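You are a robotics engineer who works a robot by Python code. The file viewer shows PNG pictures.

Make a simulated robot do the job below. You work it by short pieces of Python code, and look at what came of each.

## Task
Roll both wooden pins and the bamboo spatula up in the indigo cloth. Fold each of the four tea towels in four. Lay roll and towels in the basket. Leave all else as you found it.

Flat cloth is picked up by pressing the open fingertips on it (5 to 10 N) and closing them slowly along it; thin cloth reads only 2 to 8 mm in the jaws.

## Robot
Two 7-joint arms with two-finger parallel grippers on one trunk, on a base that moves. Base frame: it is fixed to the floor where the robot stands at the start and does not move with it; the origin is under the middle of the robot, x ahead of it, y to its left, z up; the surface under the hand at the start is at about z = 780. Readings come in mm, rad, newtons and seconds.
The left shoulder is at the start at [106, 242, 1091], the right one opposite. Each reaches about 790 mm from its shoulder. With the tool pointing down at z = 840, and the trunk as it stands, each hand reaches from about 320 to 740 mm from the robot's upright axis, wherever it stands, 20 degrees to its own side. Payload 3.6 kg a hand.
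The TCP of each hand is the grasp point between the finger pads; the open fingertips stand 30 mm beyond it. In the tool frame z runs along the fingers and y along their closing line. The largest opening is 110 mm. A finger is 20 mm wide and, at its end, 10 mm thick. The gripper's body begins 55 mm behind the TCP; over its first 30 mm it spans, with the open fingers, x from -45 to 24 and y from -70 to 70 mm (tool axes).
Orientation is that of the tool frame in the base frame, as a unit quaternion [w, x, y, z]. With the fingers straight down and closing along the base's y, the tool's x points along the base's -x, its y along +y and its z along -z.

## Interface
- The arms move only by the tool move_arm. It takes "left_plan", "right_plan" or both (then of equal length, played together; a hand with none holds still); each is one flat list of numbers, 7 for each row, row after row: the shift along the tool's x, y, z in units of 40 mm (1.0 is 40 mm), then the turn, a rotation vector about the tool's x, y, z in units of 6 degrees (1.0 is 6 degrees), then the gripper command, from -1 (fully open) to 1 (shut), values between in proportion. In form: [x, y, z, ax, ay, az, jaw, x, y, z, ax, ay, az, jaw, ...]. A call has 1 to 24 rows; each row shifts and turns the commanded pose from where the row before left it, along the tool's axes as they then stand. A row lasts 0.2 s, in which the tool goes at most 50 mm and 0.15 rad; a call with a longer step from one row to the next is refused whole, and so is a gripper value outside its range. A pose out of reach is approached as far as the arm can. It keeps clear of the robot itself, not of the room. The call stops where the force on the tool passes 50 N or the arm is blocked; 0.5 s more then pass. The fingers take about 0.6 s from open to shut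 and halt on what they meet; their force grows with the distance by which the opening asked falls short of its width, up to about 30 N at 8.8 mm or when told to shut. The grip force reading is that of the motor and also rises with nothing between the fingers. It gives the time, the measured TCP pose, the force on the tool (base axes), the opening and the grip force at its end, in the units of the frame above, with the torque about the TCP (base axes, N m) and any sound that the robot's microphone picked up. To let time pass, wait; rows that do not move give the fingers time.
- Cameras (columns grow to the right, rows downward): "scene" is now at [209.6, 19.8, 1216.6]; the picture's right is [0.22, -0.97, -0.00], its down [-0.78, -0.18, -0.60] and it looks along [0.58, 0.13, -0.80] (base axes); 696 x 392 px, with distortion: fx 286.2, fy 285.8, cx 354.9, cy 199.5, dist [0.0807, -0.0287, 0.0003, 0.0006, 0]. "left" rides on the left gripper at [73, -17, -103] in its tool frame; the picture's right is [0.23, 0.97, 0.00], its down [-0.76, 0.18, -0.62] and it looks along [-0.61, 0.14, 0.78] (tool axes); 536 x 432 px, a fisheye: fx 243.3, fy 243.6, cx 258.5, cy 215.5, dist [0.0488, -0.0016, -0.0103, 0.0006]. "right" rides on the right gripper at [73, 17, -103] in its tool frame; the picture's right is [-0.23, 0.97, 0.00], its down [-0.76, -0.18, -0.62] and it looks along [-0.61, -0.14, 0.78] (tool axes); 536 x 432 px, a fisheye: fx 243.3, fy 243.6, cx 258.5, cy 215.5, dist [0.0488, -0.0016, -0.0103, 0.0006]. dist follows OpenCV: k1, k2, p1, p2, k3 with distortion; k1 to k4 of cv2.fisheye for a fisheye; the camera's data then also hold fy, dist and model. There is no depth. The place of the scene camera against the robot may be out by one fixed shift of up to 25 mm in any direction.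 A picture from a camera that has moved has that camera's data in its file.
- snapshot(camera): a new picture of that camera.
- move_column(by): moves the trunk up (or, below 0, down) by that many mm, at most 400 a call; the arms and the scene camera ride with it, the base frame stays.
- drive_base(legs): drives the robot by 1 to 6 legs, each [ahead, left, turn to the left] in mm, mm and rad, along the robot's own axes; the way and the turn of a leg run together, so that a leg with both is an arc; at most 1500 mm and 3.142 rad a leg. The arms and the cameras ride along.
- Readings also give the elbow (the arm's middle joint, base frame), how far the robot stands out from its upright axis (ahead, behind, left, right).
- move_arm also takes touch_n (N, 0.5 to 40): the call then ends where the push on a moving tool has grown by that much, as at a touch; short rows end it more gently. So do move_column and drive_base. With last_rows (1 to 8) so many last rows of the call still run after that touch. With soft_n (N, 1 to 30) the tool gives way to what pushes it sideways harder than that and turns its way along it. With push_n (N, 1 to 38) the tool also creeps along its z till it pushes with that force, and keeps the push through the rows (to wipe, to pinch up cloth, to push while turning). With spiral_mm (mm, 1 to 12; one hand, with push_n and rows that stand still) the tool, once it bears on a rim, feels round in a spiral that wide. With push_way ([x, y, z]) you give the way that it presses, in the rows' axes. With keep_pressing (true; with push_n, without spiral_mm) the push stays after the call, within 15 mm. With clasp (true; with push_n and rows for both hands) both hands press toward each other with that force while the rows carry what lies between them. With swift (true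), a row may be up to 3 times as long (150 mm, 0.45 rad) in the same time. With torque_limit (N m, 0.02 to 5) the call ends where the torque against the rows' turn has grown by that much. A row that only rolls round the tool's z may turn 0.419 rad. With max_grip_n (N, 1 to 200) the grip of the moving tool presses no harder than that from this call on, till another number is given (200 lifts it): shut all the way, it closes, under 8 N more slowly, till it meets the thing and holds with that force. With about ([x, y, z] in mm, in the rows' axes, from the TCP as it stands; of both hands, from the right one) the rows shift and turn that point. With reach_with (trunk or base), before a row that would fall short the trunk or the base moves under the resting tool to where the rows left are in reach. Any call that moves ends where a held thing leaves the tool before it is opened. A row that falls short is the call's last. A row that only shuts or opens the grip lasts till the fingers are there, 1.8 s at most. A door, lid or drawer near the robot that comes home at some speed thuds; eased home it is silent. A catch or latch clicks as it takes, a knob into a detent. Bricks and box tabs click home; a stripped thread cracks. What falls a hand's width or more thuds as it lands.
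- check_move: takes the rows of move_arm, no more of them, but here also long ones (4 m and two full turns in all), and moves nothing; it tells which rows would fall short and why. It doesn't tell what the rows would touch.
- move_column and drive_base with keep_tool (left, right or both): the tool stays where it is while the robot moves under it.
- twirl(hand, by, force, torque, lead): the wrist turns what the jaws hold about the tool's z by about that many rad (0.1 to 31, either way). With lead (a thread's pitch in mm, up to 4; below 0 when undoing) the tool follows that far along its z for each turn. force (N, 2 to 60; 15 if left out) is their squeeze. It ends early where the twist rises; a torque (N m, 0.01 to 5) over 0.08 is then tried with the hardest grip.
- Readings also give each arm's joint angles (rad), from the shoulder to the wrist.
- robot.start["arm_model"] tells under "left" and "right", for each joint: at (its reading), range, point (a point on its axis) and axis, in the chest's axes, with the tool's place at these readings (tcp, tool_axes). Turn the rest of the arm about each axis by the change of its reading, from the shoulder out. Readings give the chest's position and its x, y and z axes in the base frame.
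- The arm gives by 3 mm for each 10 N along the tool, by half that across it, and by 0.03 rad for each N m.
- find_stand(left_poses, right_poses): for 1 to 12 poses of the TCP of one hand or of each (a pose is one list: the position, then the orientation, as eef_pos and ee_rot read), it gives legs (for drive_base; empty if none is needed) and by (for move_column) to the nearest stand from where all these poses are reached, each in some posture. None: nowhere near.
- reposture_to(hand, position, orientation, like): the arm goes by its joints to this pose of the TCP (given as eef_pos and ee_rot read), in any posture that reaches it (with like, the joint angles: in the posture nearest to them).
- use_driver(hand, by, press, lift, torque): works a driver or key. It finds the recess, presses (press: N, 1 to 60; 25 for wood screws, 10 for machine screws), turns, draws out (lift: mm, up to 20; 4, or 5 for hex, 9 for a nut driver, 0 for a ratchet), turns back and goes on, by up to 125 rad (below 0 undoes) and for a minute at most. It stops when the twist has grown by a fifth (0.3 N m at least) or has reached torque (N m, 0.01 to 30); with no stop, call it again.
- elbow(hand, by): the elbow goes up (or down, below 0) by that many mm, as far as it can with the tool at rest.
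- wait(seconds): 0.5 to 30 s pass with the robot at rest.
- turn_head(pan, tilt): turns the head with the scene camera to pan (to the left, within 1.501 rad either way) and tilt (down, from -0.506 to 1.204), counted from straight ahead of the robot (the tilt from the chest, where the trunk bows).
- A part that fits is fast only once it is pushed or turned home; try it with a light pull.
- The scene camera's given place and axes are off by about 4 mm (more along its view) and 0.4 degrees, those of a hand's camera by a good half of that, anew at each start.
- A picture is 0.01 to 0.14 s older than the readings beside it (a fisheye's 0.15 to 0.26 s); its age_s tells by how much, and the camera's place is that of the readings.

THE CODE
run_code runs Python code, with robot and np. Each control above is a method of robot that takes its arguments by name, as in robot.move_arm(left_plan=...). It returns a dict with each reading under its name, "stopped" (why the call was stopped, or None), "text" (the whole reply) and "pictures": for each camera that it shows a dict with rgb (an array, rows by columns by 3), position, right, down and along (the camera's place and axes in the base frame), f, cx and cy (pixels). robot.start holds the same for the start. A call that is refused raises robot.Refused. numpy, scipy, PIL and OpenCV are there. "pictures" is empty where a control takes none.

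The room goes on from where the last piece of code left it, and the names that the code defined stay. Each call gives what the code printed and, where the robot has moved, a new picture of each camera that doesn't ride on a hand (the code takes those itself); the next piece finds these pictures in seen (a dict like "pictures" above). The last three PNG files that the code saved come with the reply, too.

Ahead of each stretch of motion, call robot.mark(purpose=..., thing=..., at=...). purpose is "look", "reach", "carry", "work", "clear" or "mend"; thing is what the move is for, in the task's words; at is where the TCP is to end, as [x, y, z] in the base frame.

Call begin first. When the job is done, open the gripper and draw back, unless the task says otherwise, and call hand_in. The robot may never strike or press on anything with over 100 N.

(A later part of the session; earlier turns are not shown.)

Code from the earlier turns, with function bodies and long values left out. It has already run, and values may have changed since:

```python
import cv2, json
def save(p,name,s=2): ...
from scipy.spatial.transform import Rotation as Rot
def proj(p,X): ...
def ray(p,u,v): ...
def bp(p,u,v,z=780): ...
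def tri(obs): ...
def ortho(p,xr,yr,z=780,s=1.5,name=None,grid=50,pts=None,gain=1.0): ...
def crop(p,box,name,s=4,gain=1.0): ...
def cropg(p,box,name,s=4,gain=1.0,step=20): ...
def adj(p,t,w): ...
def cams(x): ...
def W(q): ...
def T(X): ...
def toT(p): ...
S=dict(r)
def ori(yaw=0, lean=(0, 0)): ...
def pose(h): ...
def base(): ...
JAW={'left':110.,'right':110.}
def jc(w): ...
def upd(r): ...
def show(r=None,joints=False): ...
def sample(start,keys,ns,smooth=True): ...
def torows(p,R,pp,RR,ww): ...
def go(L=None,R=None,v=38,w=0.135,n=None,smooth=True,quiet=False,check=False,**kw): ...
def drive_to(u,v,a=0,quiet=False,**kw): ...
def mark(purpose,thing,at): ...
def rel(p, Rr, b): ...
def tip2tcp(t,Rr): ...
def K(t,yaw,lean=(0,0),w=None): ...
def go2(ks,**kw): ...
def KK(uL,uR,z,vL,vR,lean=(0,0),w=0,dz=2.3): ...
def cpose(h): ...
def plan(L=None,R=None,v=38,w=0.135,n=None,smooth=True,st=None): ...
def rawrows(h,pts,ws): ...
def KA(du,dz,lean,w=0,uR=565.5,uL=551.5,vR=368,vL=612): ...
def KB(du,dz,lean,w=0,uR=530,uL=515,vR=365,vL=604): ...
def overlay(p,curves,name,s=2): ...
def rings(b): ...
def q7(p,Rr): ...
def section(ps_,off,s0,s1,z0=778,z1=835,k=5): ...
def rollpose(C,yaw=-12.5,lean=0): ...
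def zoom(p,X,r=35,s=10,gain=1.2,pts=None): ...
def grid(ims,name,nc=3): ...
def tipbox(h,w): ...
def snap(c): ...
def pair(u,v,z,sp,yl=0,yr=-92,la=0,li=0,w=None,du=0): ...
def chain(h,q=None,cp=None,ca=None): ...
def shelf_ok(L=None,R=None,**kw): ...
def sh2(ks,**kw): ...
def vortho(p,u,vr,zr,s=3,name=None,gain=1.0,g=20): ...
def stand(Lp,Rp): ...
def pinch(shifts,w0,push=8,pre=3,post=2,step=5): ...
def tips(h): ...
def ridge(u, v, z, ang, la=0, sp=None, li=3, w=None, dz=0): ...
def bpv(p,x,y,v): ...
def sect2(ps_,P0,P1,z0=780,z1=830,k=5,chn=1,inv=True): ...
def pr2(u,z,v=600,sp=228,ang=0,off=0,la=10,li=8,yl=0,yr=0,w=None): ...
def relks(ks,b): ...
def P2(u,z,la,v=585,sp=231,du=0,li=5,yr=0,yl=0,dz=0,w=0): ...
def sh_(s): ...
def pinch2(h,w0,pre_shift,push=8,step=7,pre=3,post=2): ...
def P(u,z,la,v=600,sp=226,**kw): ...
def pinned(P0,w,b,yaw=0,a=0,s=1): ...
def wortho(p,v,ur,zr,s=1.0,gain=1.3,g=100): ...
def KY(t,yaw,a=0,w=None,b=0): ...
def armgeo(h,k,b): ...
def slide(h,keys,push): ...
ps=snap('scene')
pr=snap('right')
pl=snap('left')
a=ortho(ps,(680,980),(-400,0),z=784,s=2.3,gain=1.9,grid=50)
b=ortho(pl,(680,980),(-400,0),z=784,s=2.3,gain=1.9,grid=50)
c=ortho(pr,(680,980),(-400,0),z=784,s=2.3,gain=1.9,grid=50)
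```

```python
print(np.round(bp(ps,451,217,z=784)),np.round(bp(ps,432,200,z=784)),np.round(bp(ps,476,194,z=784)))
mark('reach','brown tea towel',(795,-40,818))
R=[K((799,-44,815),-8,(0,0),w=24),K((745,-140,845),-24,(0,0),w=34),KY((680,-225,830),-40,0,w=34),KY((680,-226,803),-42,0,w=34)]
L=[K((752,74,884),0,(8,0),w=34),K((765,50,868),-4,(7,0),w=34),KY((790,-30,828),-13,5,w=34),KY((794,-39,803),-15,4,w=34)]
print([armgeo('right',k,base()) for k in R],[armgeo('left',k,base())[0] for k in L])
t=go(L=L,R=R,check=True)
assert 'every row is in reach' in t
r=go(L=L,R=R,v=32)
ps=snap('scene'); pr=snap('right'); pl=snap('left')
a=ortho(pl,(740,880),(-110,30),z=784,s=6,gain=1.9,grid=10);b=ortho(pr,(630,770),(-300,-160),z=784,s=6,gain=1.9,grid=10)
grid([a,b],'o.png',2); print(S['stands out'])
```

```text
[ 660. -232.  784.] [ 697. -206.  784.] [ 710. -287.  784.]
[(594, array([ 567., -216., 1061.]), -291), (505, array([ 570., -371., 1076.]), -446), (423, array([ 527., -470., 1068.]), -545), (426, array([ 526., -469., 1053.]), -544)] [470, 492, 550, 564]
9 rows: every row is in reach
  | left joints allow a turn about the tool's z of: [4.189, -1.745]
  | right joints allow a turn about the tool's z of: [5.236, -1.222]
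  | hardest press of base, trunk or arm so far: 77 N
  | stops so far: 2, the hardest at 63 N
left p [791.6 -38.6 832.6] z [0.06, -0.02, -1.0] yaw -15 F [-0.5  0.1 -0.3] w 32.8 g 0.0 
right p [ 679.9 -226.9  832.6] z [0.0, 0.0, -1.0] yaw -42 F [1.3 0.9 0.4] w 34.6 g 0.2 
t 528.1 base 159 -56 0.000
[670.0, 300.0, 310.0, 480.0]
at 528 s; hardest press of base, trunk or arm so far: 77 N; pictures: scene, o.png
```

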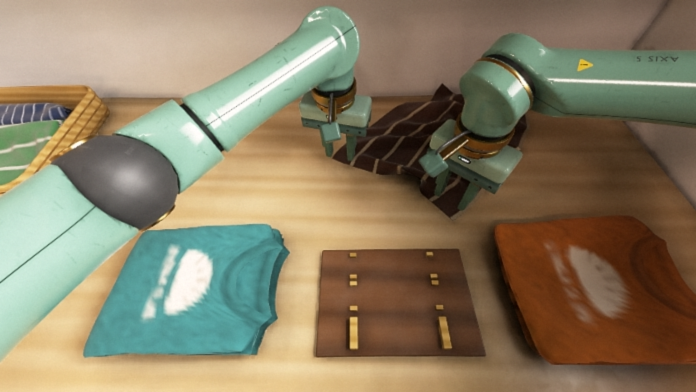

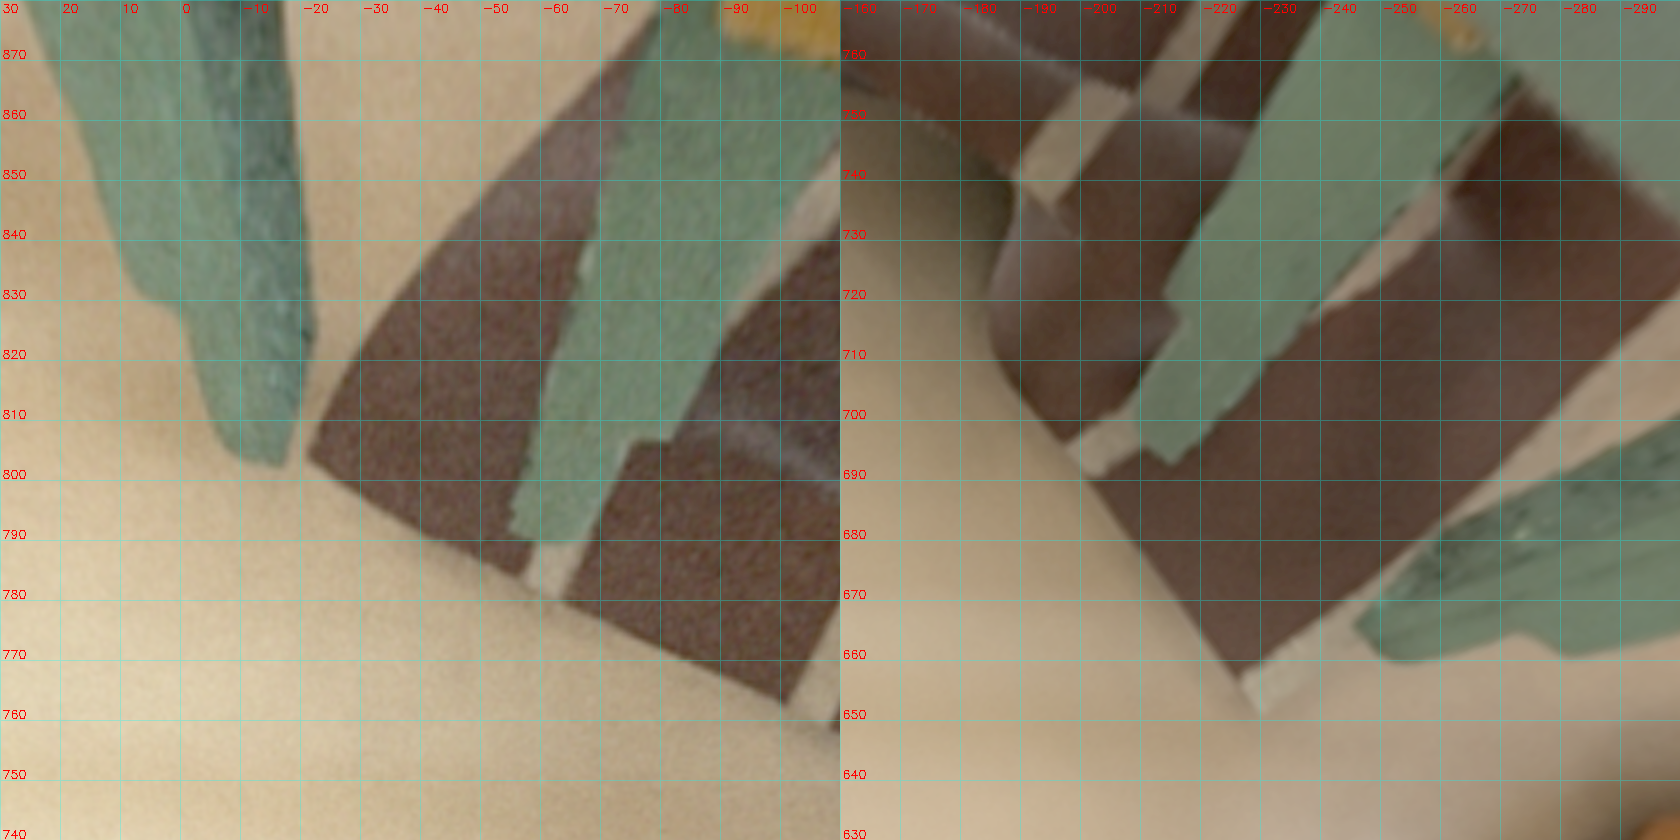

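```python
L=[KY((794.8,-44.7,789),-27,2,w=34)]; R=[KY((672.7,-221.2,785.5),-51,0,w=34)]
t=go(L=L,R=R,check=True)
assert 'every row is in reach' in t
r=go(L=L,R=R,v=12,quiet=True)
pr=snap('right'); pl=snap('left')
a=ortho(pl,(740,880),(-110,30),z=784,s=6,gain=1.9,grid=10);b=ortho(pr,(630,770),(-300,-160),z=784,s=6,gain=1.9,grid=10)
grid([a,b],'o.png',2); show(r)
```

```text
2 rows: every row is in reach
  | left joints allow a turn about the tool's z of: [3.84, -1.92]
  | right joints allow a turn about the tool's z of: [5.061, -1.571]
  | hardest press of base, trunk or arm so far: 77 N
  | stops so far: 2, the hardest at 63 N
left p [794.2 -44.6 819.2] z [0.03, -0.02, -1.0] yaw -27 F [-0.4  0.4  0.1] w 32.8 g 0.0 
right p [ 672.6 -220.5  815.4] z [-0.0, -0.01, -1.0] yaw -51 F [0.9 0.6 0.4] w 34.6 g 0.0 
t 528.9 base 159 -56 0.000
at 529 s; hardest press of base, trunk or arm so far: 77 N; pictures: scene, o.png
```

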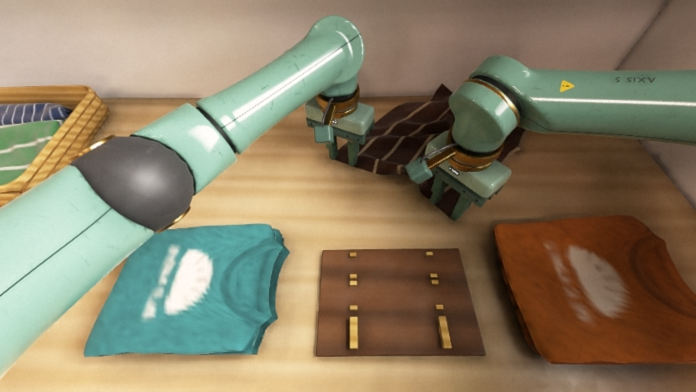

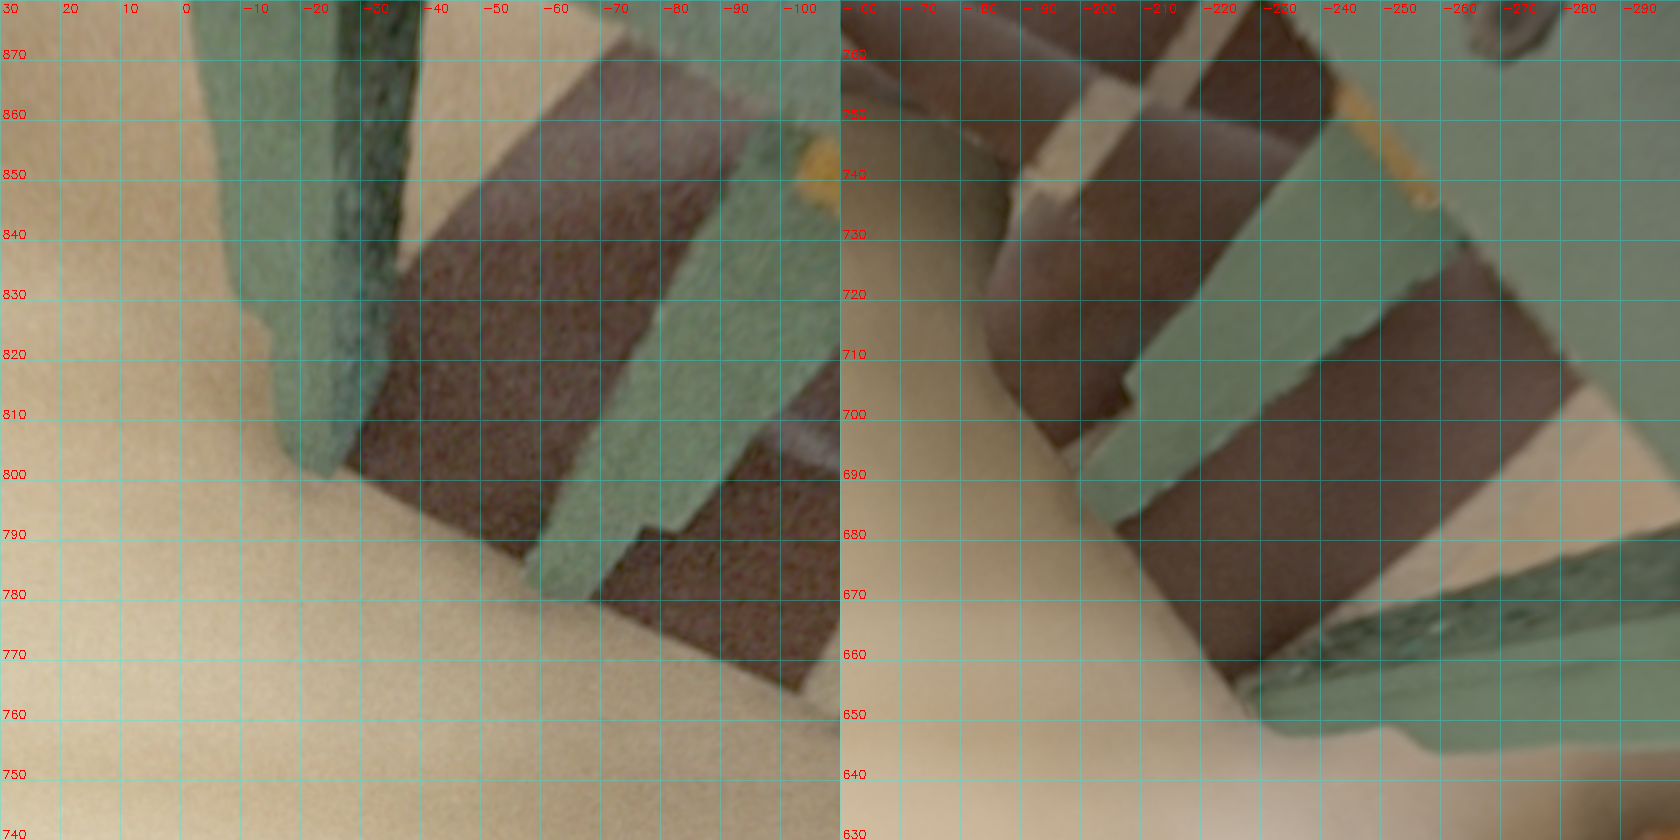

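```python
r=pinch({'left':[-1,-2,0],'right':[2,1.5,0]},34,push=8,step=7)
pr=snap('right'); pl=snap('left')
a=ortho(pl,(740,880),(-110,30),z=784,s=6,gain=1.9,grid=10);b=ortho(pr,(630,770),(-300,-160),z=784,s=6,gain=1.9,grid=10)
grid([a,b],'o.png',2)
```

```text
| left joints allow a turn about the tool's z of: [3.84, -2.094]
  | right joints allow a turn about the tool's z of: [5.061, -1.571]
  | hardest press of base, trunk or arm so far: 77 N
  | stops so far: 2, the hardest at 63 N
left p [793.1 -46.4 817.3] z [0.04, -0.02, -1.0] yaw -27 F [-1.5  1.   8.7] w 0.0 g 23.0 
right p [ 674.  -219.1  811.8] z [0.01, -0.01, -1.0] yaw -51 F [ 0.3 -0.7  7.7] w 2.4 g 4.1 
t 536.0 base 159 -56 0.000
at 536 s; hardest press of base, trunk or arm so far: 77 N; pictures: scene, o.png
```

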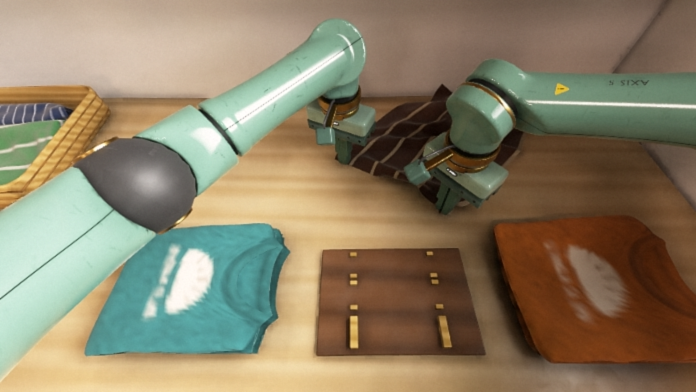

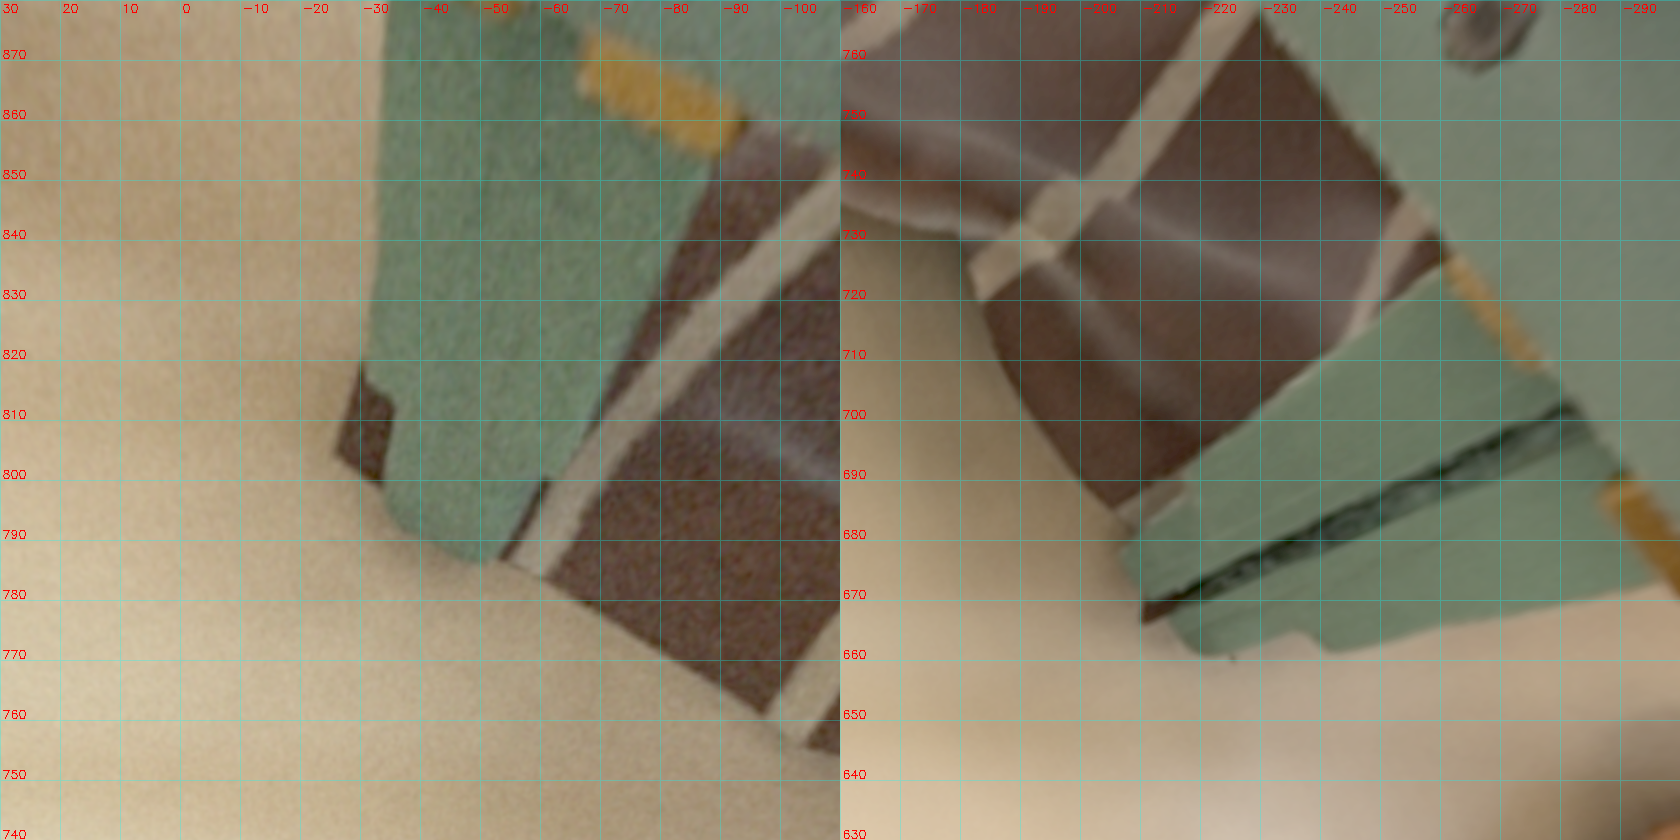

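```python
mark('mend','brown tea towel',(793,-52,817))
L=[KY((793.5,-48,795),-28,2,w=14),KY((793.7,-52,796),-29,2,w=45),KY((793.7,-52.4,789),-29,2,w=45)]
R=[KY((675,-218,789),-50,0,w=0),KY((681,-211,792),-47,0,w=0),KY((681,-211,792),-47,0,w=0)]
r=go(L=L,R=R,v=12,n=[1,2,1],quiet=True)
pl=snap('left'); a=ortho(pl,(740,880),(-120,20),z=784,s=6,gain=1.9,grid=10)
r=pinch({'left':[0,0,0]},45,push=10,step=8)
pl=snap('left'); b=ortho(pl,(740,880),(-120,20),z=784,s=6,gain=1.9,grid=10)
grid([a,b],'o.png',2)
```

```text
| left joints allow a turn about the tool's z of: [3.84, -2.094]
  | hardest press of base, trunk or arm so far: 77 N
  | stops so far: 2, the hardest at 63 N
left p [793.2 -52.2 817.2] z [0.03, -0.02, -1.0] yaw -29 F [-0.2  1.1 11.5] w 2.8 g 10.9 
right p [ 680.7 -211.3  822.2] z [-0.0, 0.0, -1.0] yaw -47 F [1.3 0.6 0.6] w 2.4 g 4.7 
t 545.2 base 159 -56 0.000
at 545 s; hardest press of base, trunk or arm so far: 77 N; pictures: scene, o.png
```

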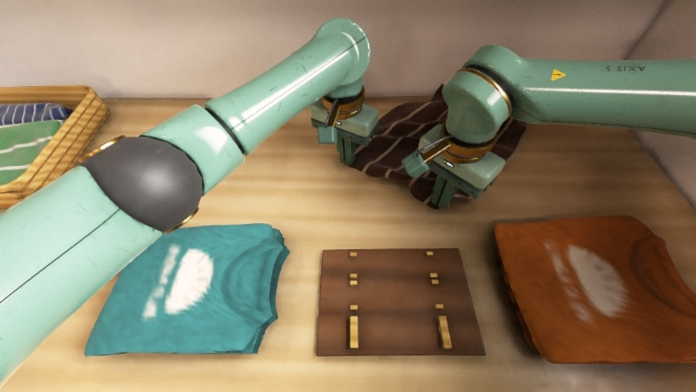

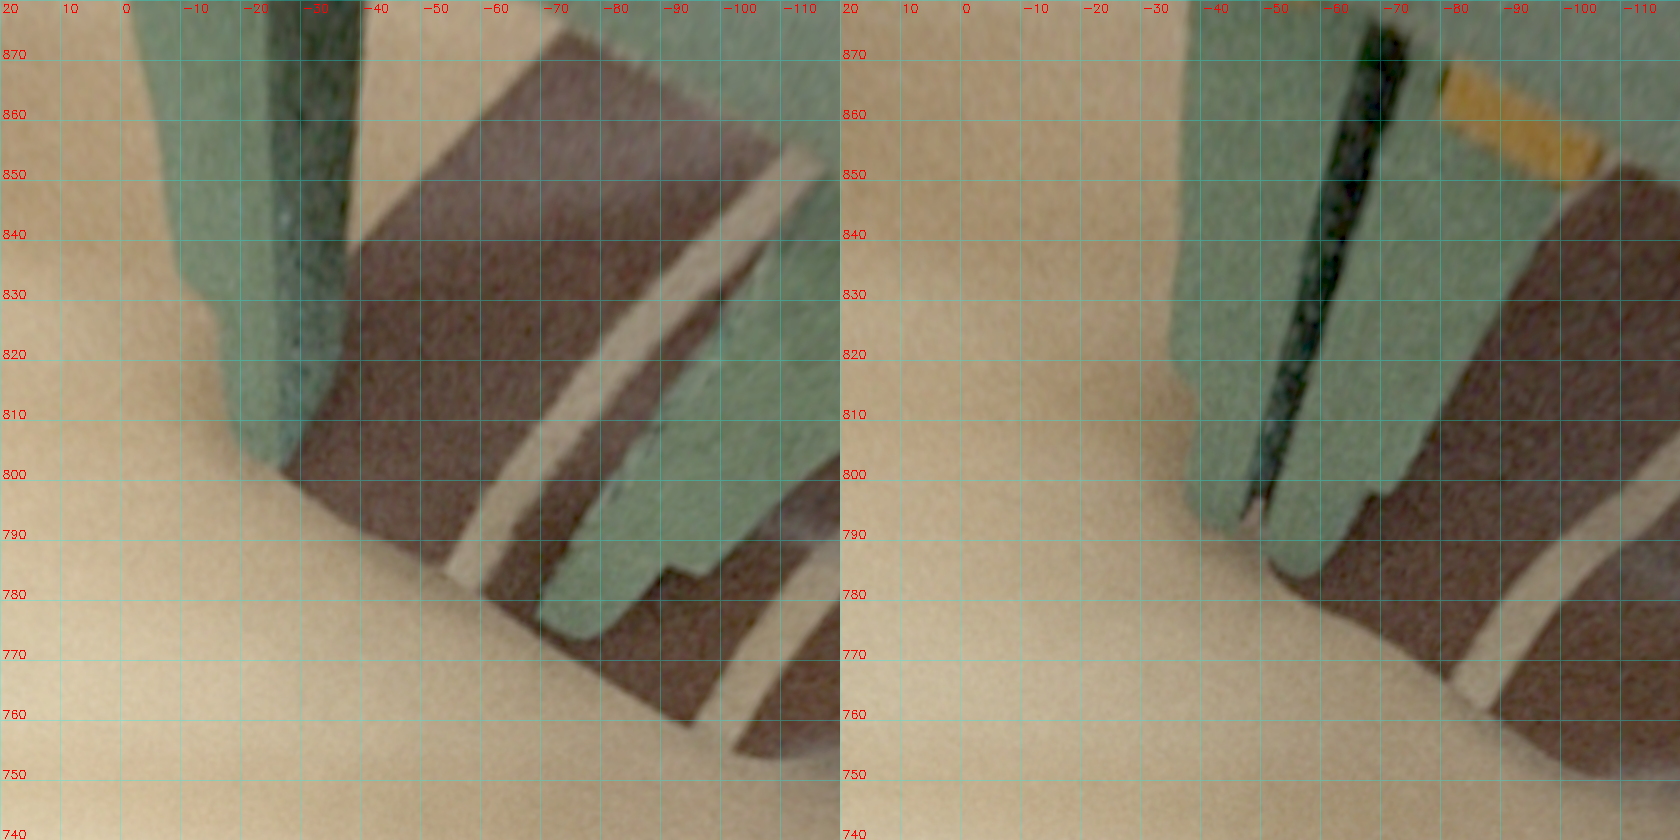

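```python
mark('carry','brown tea towel',(545,-40,1270))
ks=[(KY((785,-30,820),-24,4,w=0),KY((685,-195,818),-40,2,w=0)),
    (K((745,20,880),-12,(14,-6),w=0),K((690,-172,878),-24,(12,4),w=0)),
    pr2(680,955,-48,203,la=25,yr=-12,yl=-2,w=0),pr2(662,1050,-42,205,la=30,yr=-10,w=0),pr2(645,1165,-40,206,la=32,yr=-10,w=0),pr2(550,1245,-40,206,la=32,yr=-10,w=0)]
print([armgeo('right',k[1],base()) for k in ks]); print([np.round(np.linalg.norm((k[0][0]+k[0][1].apply([0,0,30]))-(k[1][0]+k[1][1].apply([0,0,30])))) for k in ks])
print(sh2(ks)); t=go2(ks,check=True)
```

```text
[(431, array([ 542., -444., 1061.]), -519), (395, array([ 537., -456., 1091.]), -531), (349, array([ 531., -462., 1124.]), -537), (346, array([ 525., -455., 1173.]), -530), (389, array([ 509., -437., 1232.]), -512), (397, array([ 493., -411., 1275.]), -486)]
[np.float64(193.0), np.float64(200.0), np.float64(203.0), np.float64(205.0), np.float64(206.0), np.float64(206.0)]
55
19 rows: every row is in reach
at 545 s; hardest press of base, trunk or arm so far: 77 N; pictures: scene
```

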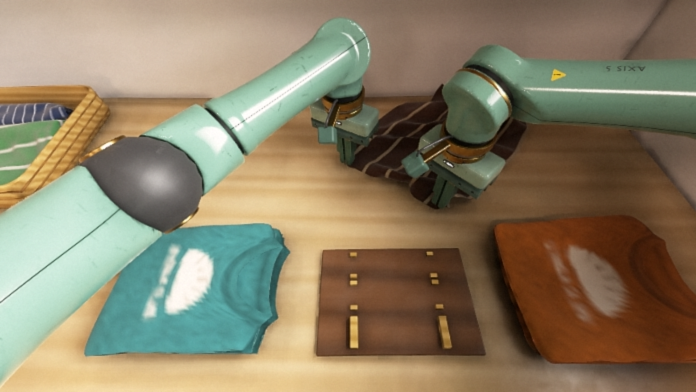

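```python
r=go2(ks,v=34)
ps=snap('scene'); pr=snap('right'); pl=snap('left')
save(ps,'s.png',2)
grid([cv2.resize(pl['rgb'],None,fx=1.6,fy=1.6,interpolation=cv2.INTER_CUBIC),cv2.resize(pr['rgb'],None,fx=1.6,fy=1.6,interpolation=cv2.INTER_CUBIC)],'h.png',2)
```

```text
| left joints allow a turn about the tool's z of: [5.236, -1.047]
  | right joints allow a turn about the tool's z of: [5.585, -0.698]
  | hardest press of base, trunk or arm so far: 77 N
  | stops so far: 2, the hardest at 63 N
left p [ 536.6   67.9 1271.4] z [0.52, -0.13, -0.84] yaw -2 F [-0.4  0.6 -0.3] w 2.8 g 11.2 
right p [ 535.3 -147.7 1270. ] z [0.53, 0.14, -0.84] yaw -6 F [2.7 0.7 0.8] w 2.2 g 4.4 
t 549.7 base 159 -56 0.000
at 550 s; hardest press of base, trunk or arm so far: 77 N; pictures: scene, s.png, h.png
```

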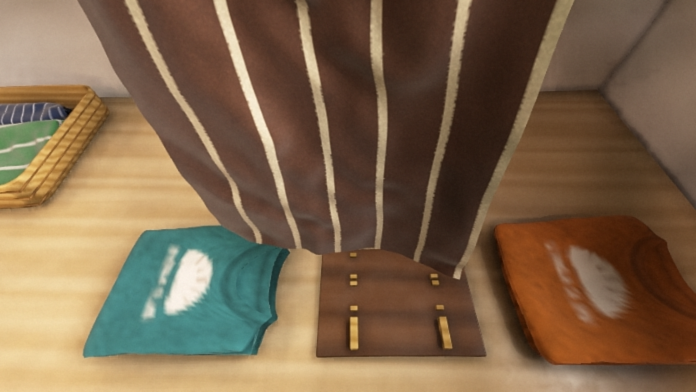

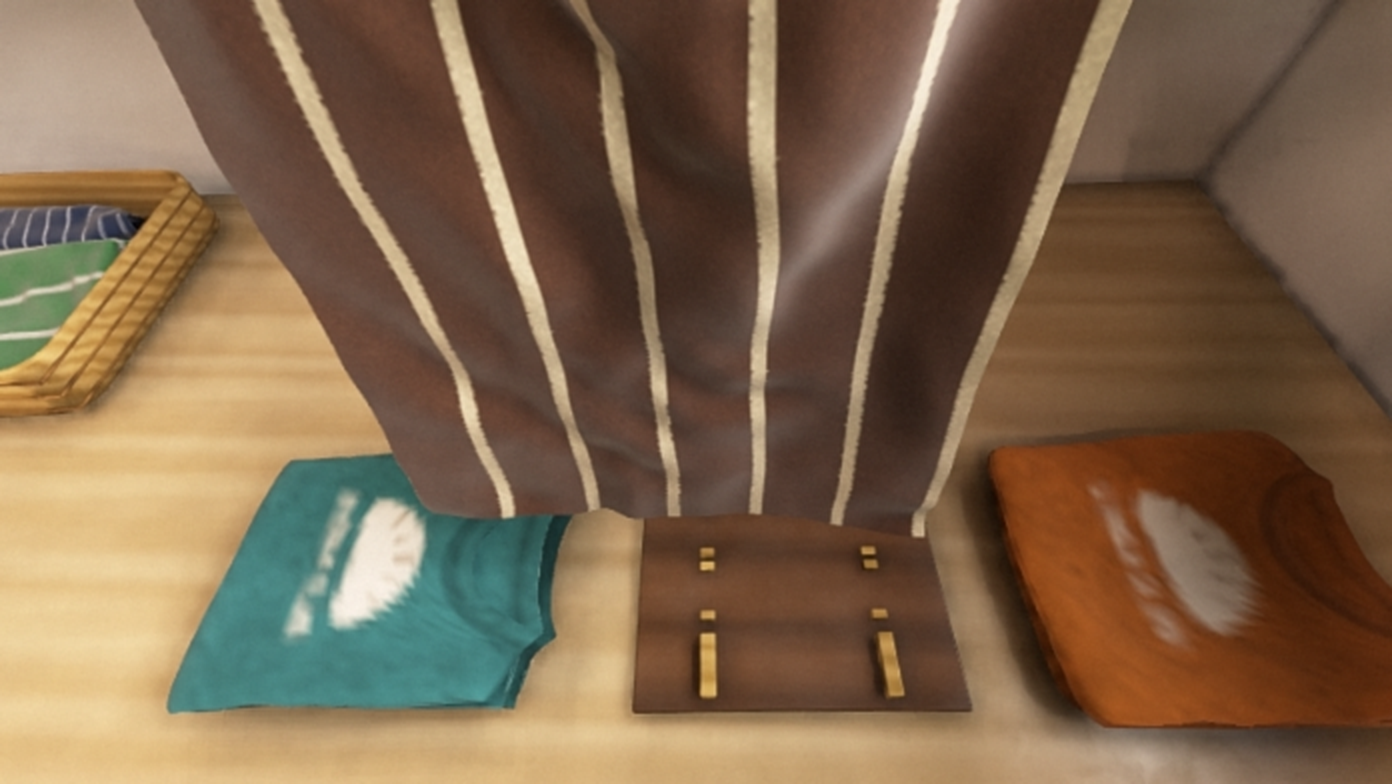

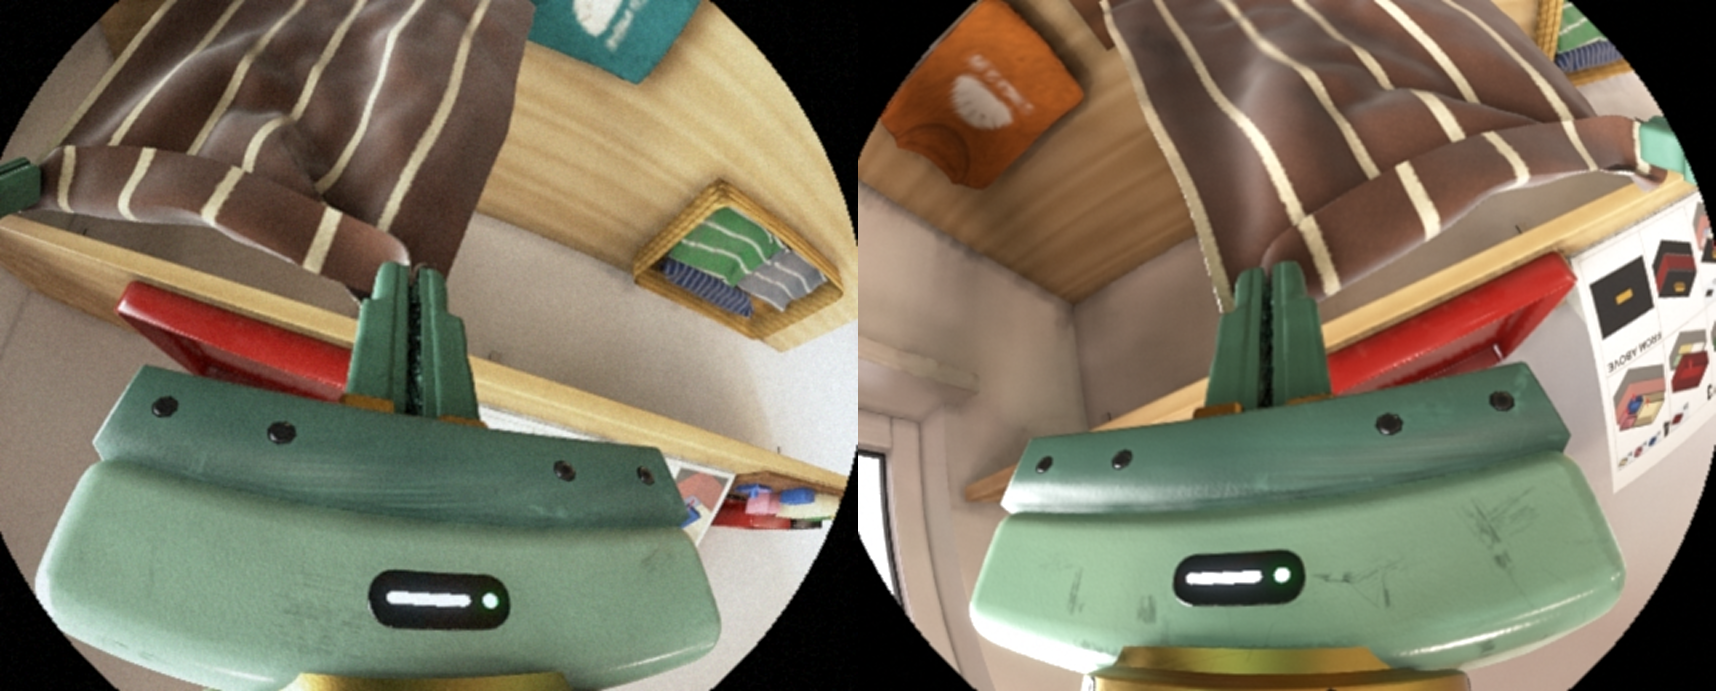

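```python
mark('carry','brown tea towel',(330,610,1270))
r=drive_to(-45,600,0,quiet=True); print(base(),tips('left'),tips('right'))
mark('work','brown tea towel',(618,600,1000))
def P(u,z,la,v=600,sp=211,**kw): return pr2(u,z,v,sp,la=la,yr=kw.pop('yr',-10),w=kw.pop('w',0),**kw)
ks=[P(320,1190,32),P(318,1112,30),P(365,1085,30),P(445,1083,30),P(521,1080,28),P(602,997,22),P(628,967,19)]
print(sh2(ks)); t=go2(ks,check=True)
assert 'every row is in reach' in t
r=go2(ks,v=32)
ps=snap('scene'); pr=snap('right'); pl=snap('left')
o=ortho(ps,(350,700),(400,820),z=782,s=3,name='o.png',gain=1.1)
grid([cv2.resize(pl['rgb'],None,fx=1.6,fy=1.6,interpolation=cv2.INTER_CUBIC),cv2.resize(pr['rgb'],None,fx=1.6,fy=1.6,interpolation=cv2.INTER_CUBIC)],'h.png',2)
```

```text
[-42.8 604.4  -0. ] [ 347.8  724.6 1246.4] [ 347.7  516.6 1244.8]
98
19 rows: every row is in reach
  | left joints allow a turn about the tool's z of: [4.538, -1.571]
  | right joints allow a turn about the tool's z of: [5.934, -0.524]
  | hardest press of base, trunk or arm so far: 77 N
  | stops so far: 2, the hardest at 63 N
left p [619.3 708.4 994.7] z [0.32, -0.13, -0.94] yaw -1 F [-0.6  0.2 -0.3] w 2.8 g 10.8 
right p [618.6 490.5 995.1] z [0.32, 0.13, -0.94] yaw -8 F [2.7 0.4 1.1] w 2.2 g 4.2 
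t 559.8 base -43 604 -0.005
at 560 s; hardest press of base, trunk or arm so far: 77 N; pictures: scene, o.png, h.png
```

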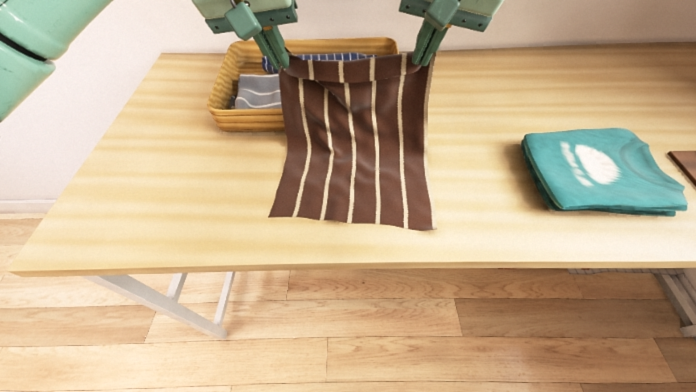

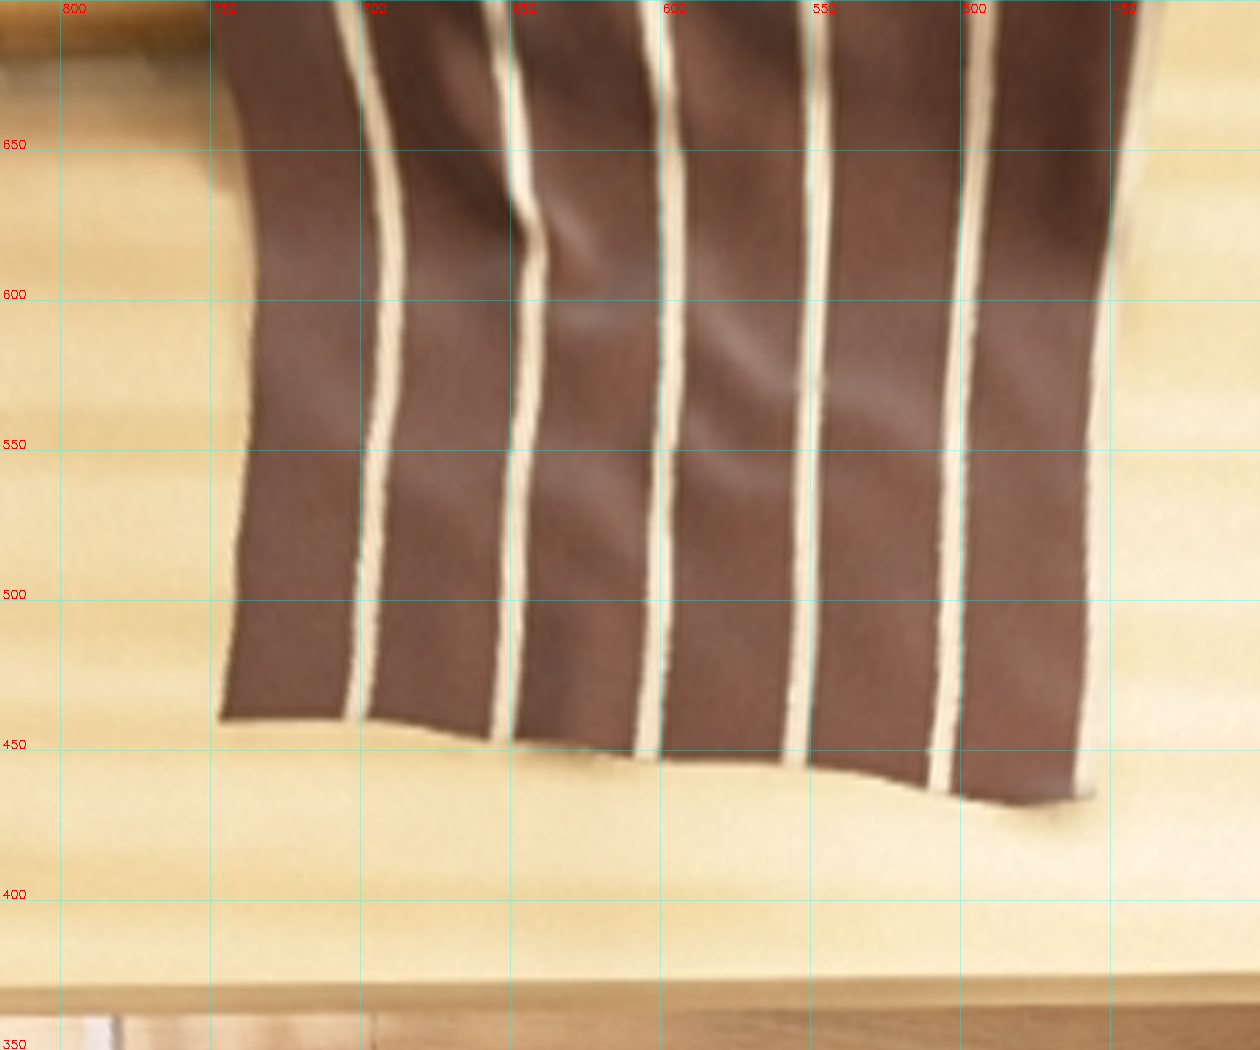

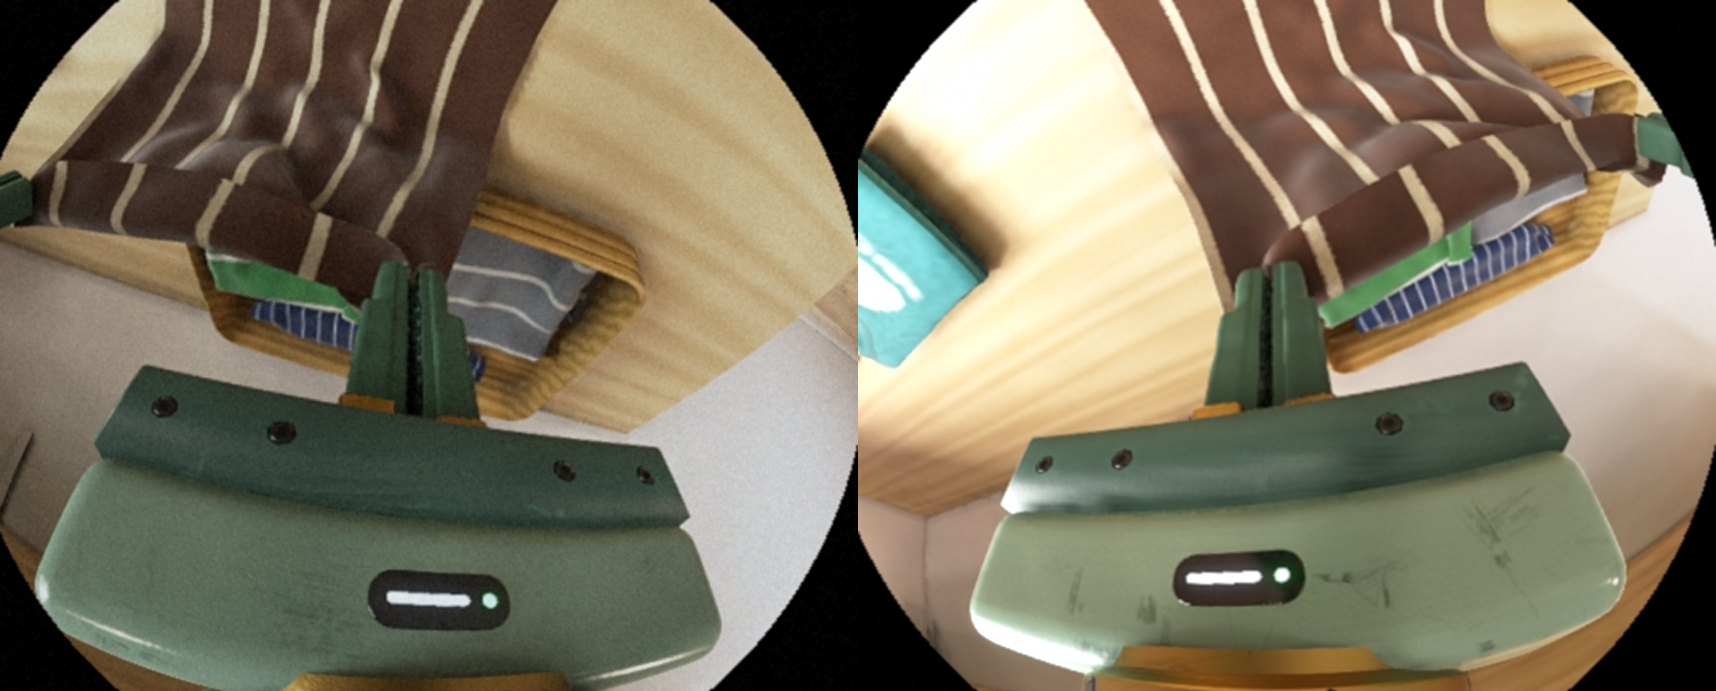

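```python
mark('work','brown tea towel',(448,592,822))
kw=dict(sp=211)
ks=[P2(602,922,13,v=597,du=5,yr=-8,li=7,**kw),P2(544,860,5,v=594,du=14,yr=-6,yl=-3,**kw),P2(502,820,-3,v=592,du=21,yr=-5,yl=-5,li=4,**kw),P2(474,803,-8,v=592,du=22,li=3,dz=2,yr=-5,yl=-5,**kw),P2(447,793,-10,v=592,du=22,li=3,dz=2,yr=-5,yl=-5,**kw)]
t=go2(ks,check=True)
assert 'every row is in reach' in t
r=go2(ks,v=26)
ps=snap('scene'); pr=snap('right'); pl=snap('left')
a=ortho(pl,(400,560),(560,780),z=783,s=4,gain=1.5,grid=25); b=ortho(pr,(400,560),(400,620),z=783,s=4,gain=1.3,grid=25)
grid([a,b],'o.png',2)
o=ortho(ps,(380,720),(400,820),z=784,s=3,name='o2.png',gain=1.2)
```

```text
9 rows: every row is in reach
  | left joints allow a turn about the tool's z of: [5.061, -1.92]
  | right joints allow a turn about the tool's z of: [5.934, -0.524]
  | hardest press of base, trunk or arm so far: 77 N
  | stops so far: 2, the hardest at 63 N
left p [463.  699.1 823.6] z [-0.17, -0.05, -0.98] yaw -5 F [-0.1  0.2 -0.2] w 2.8 g 11.0 
right p [440.5 485.3 821.7] z [-0.17, 0.06, -0.98] yaw -5 F [3.4 1.  0.8] w 2.2 g 4.5 
t 562.8 base -43 604 -0.005
at 563 s; hardest press of base, trunk or arm so far: 77 N; pictures: scene, o.png, o2.png
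```

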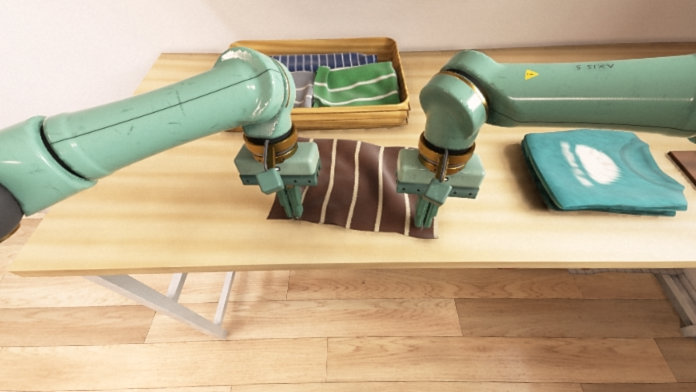

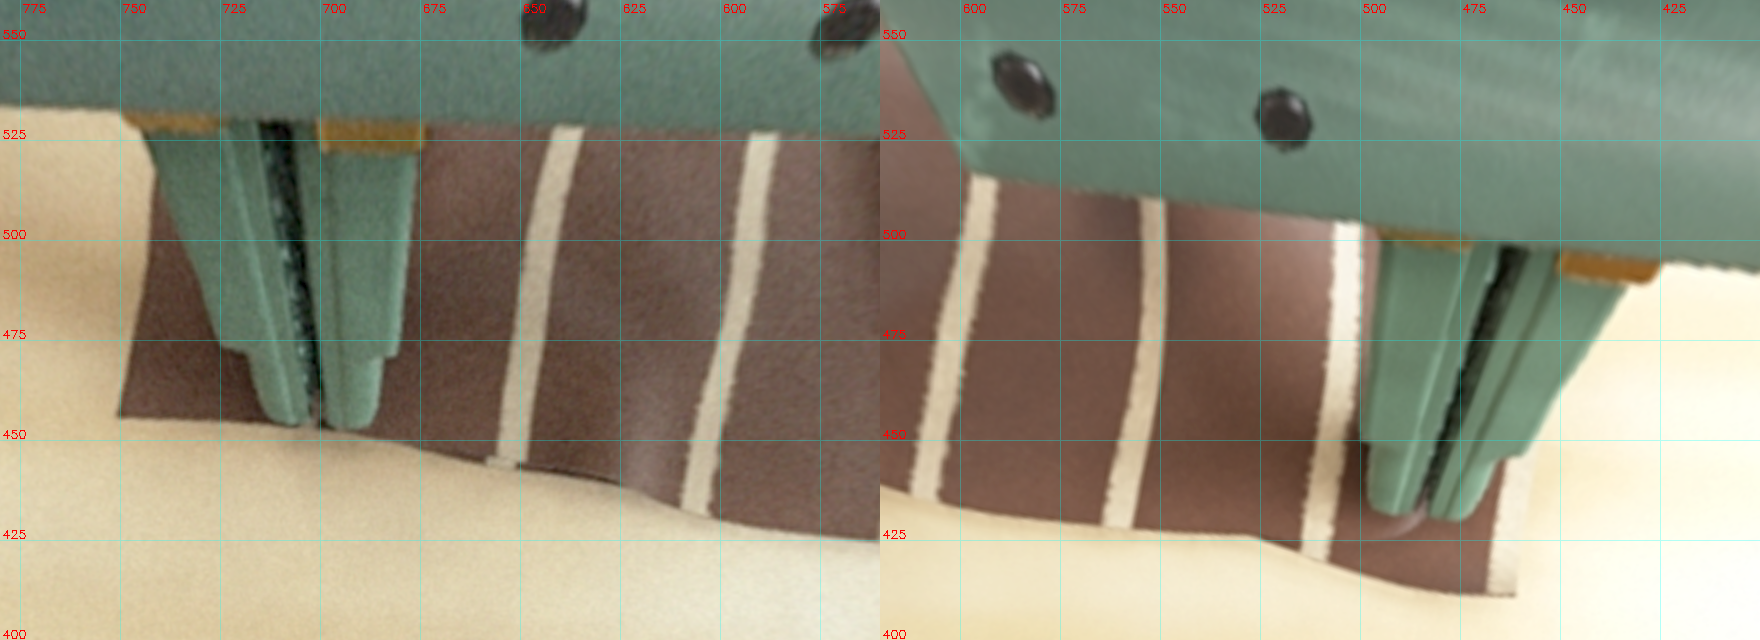

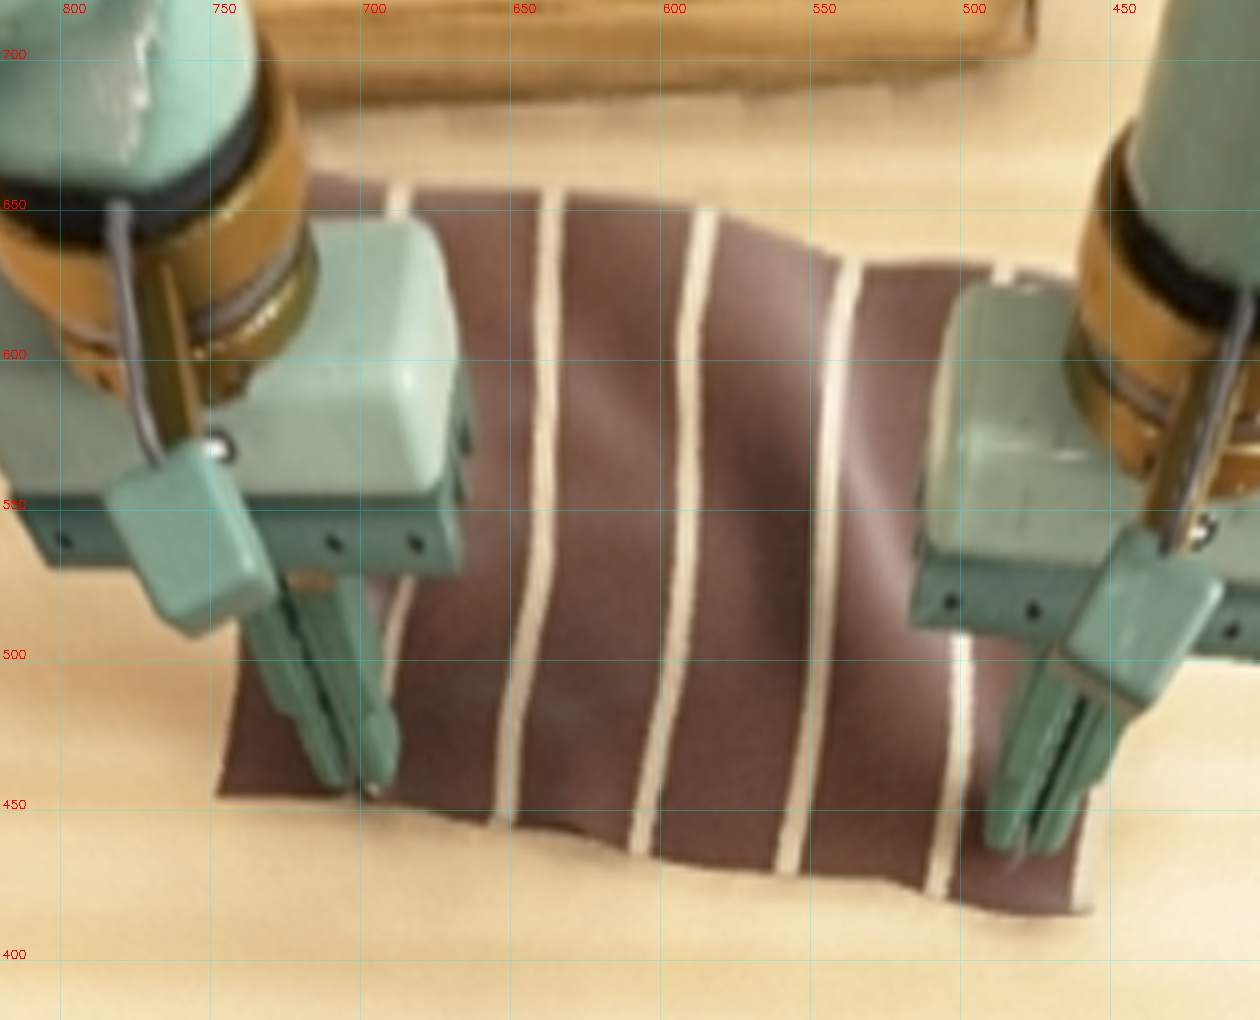

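```python
mark('clear','brown tea towel',(450,592,880))
tl=np.array([466,699,788.]); tr=np.array([445,488,784.5]); e=np.array([np.sin(np.radians(5)),np.cos(np.radians(5)),0])
def relrows(h,t0,s,wl):
    p0,R0c=cpose(h); Ps=[];Rs=[];ws=[]
    for i,(f,dz) in enumerate([(0,3),(0,0),(0,0),(0,0),(0,0),(0.35,0),(0.7,0),(1,0),(1,0)]):
        w=wl*f; k=KY(t0+s*e*max(w-2,0)/2+[0,0,dz],-5,-5,b=s*0.5); Ps.append(k[0]); Rs.append(k[1]); ws.append(w)
    return torows(p0,R0c,np.array(Ps),Rot.concatenate(Rs),ws).ravel().tolist()
r=upd(robot.move_arm(left_plan=relrows('left',tl,1,42),right_plan=relrows('right',tr,-1,34),push_n=4)); JAW['left']=42.; JAW['right']=34.; show(r)
a,b=tips('left'),tips('right')
r=go(L=[KY(a+[-2,0,28],-4,-3,w=46),K((415,715,865),0,(5,0),w=46)],R=[KY(b+[-2,0,28],-4,-3,w=42),K((440,450,865),0,(0,0),w=46)],v=30)
ps=snap('scene'); pr=snap('right'); pl=snap('left')
a=ortho(pl,(390,610),(560,780),z=783,s=4,gain=1.5,grid=25); b=ortho(pr,(390,610),(400,620),z=783,s=4,gain=1.3,grid=25)
grid([a,b],'o.png',2)
o=ortho(ps,(380,720),(400,820),z=784,s=3,name='o2.png',gain=1.2)
```

```text
| left joints allow a turn about the tool's z of: [5.061, -1.396]
  | right joints allow a turn about the tool's z of: [5.76, -0.698]
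  | hardest press of base, trunk or arm so far: 77 N
  | stops so far: 2, the hardest at 63 N
left p [470.2 717.  816.2] z [-0.09, 0.01, -1.0] yaw -5 F [-0.5 -1.2  3.5] w 42.2 g 0.1 
right p [446.8 471.9 813.7] z [-0.09, -0.0, -1.0] yaw -5 F [3.2 0.9 1.2] w 34.2 g 0.0 
t 565.0 base -43 604 -0.005
  | left joints allow a turn about the tool's z of: [5.585, -1.047]
  | right joints allow a turn about the tool's z of: [5.934, -0.524]
  | hardest press of base, trunk or arm so far: 77 N
  | stops so far: 2, the hardest at 63 N
left p [413.1 716.  894.5] z [0.08, 0.0, -1.0] yaw 0 F [-0.3  0.3 -0.4] w 46.2 g 0.1 
right p [439.9 449.7 894.2] z [0.0, 0.0, -1.0] yaw 0 F [3.5 1.3 0.9] w 46.8 g 0.1 
t 566.8 base -43 604 -0.005
at 567 s; hardest press of base, trunk or arm so far: 77 N; pictures: scene, o.png, o2.png
```

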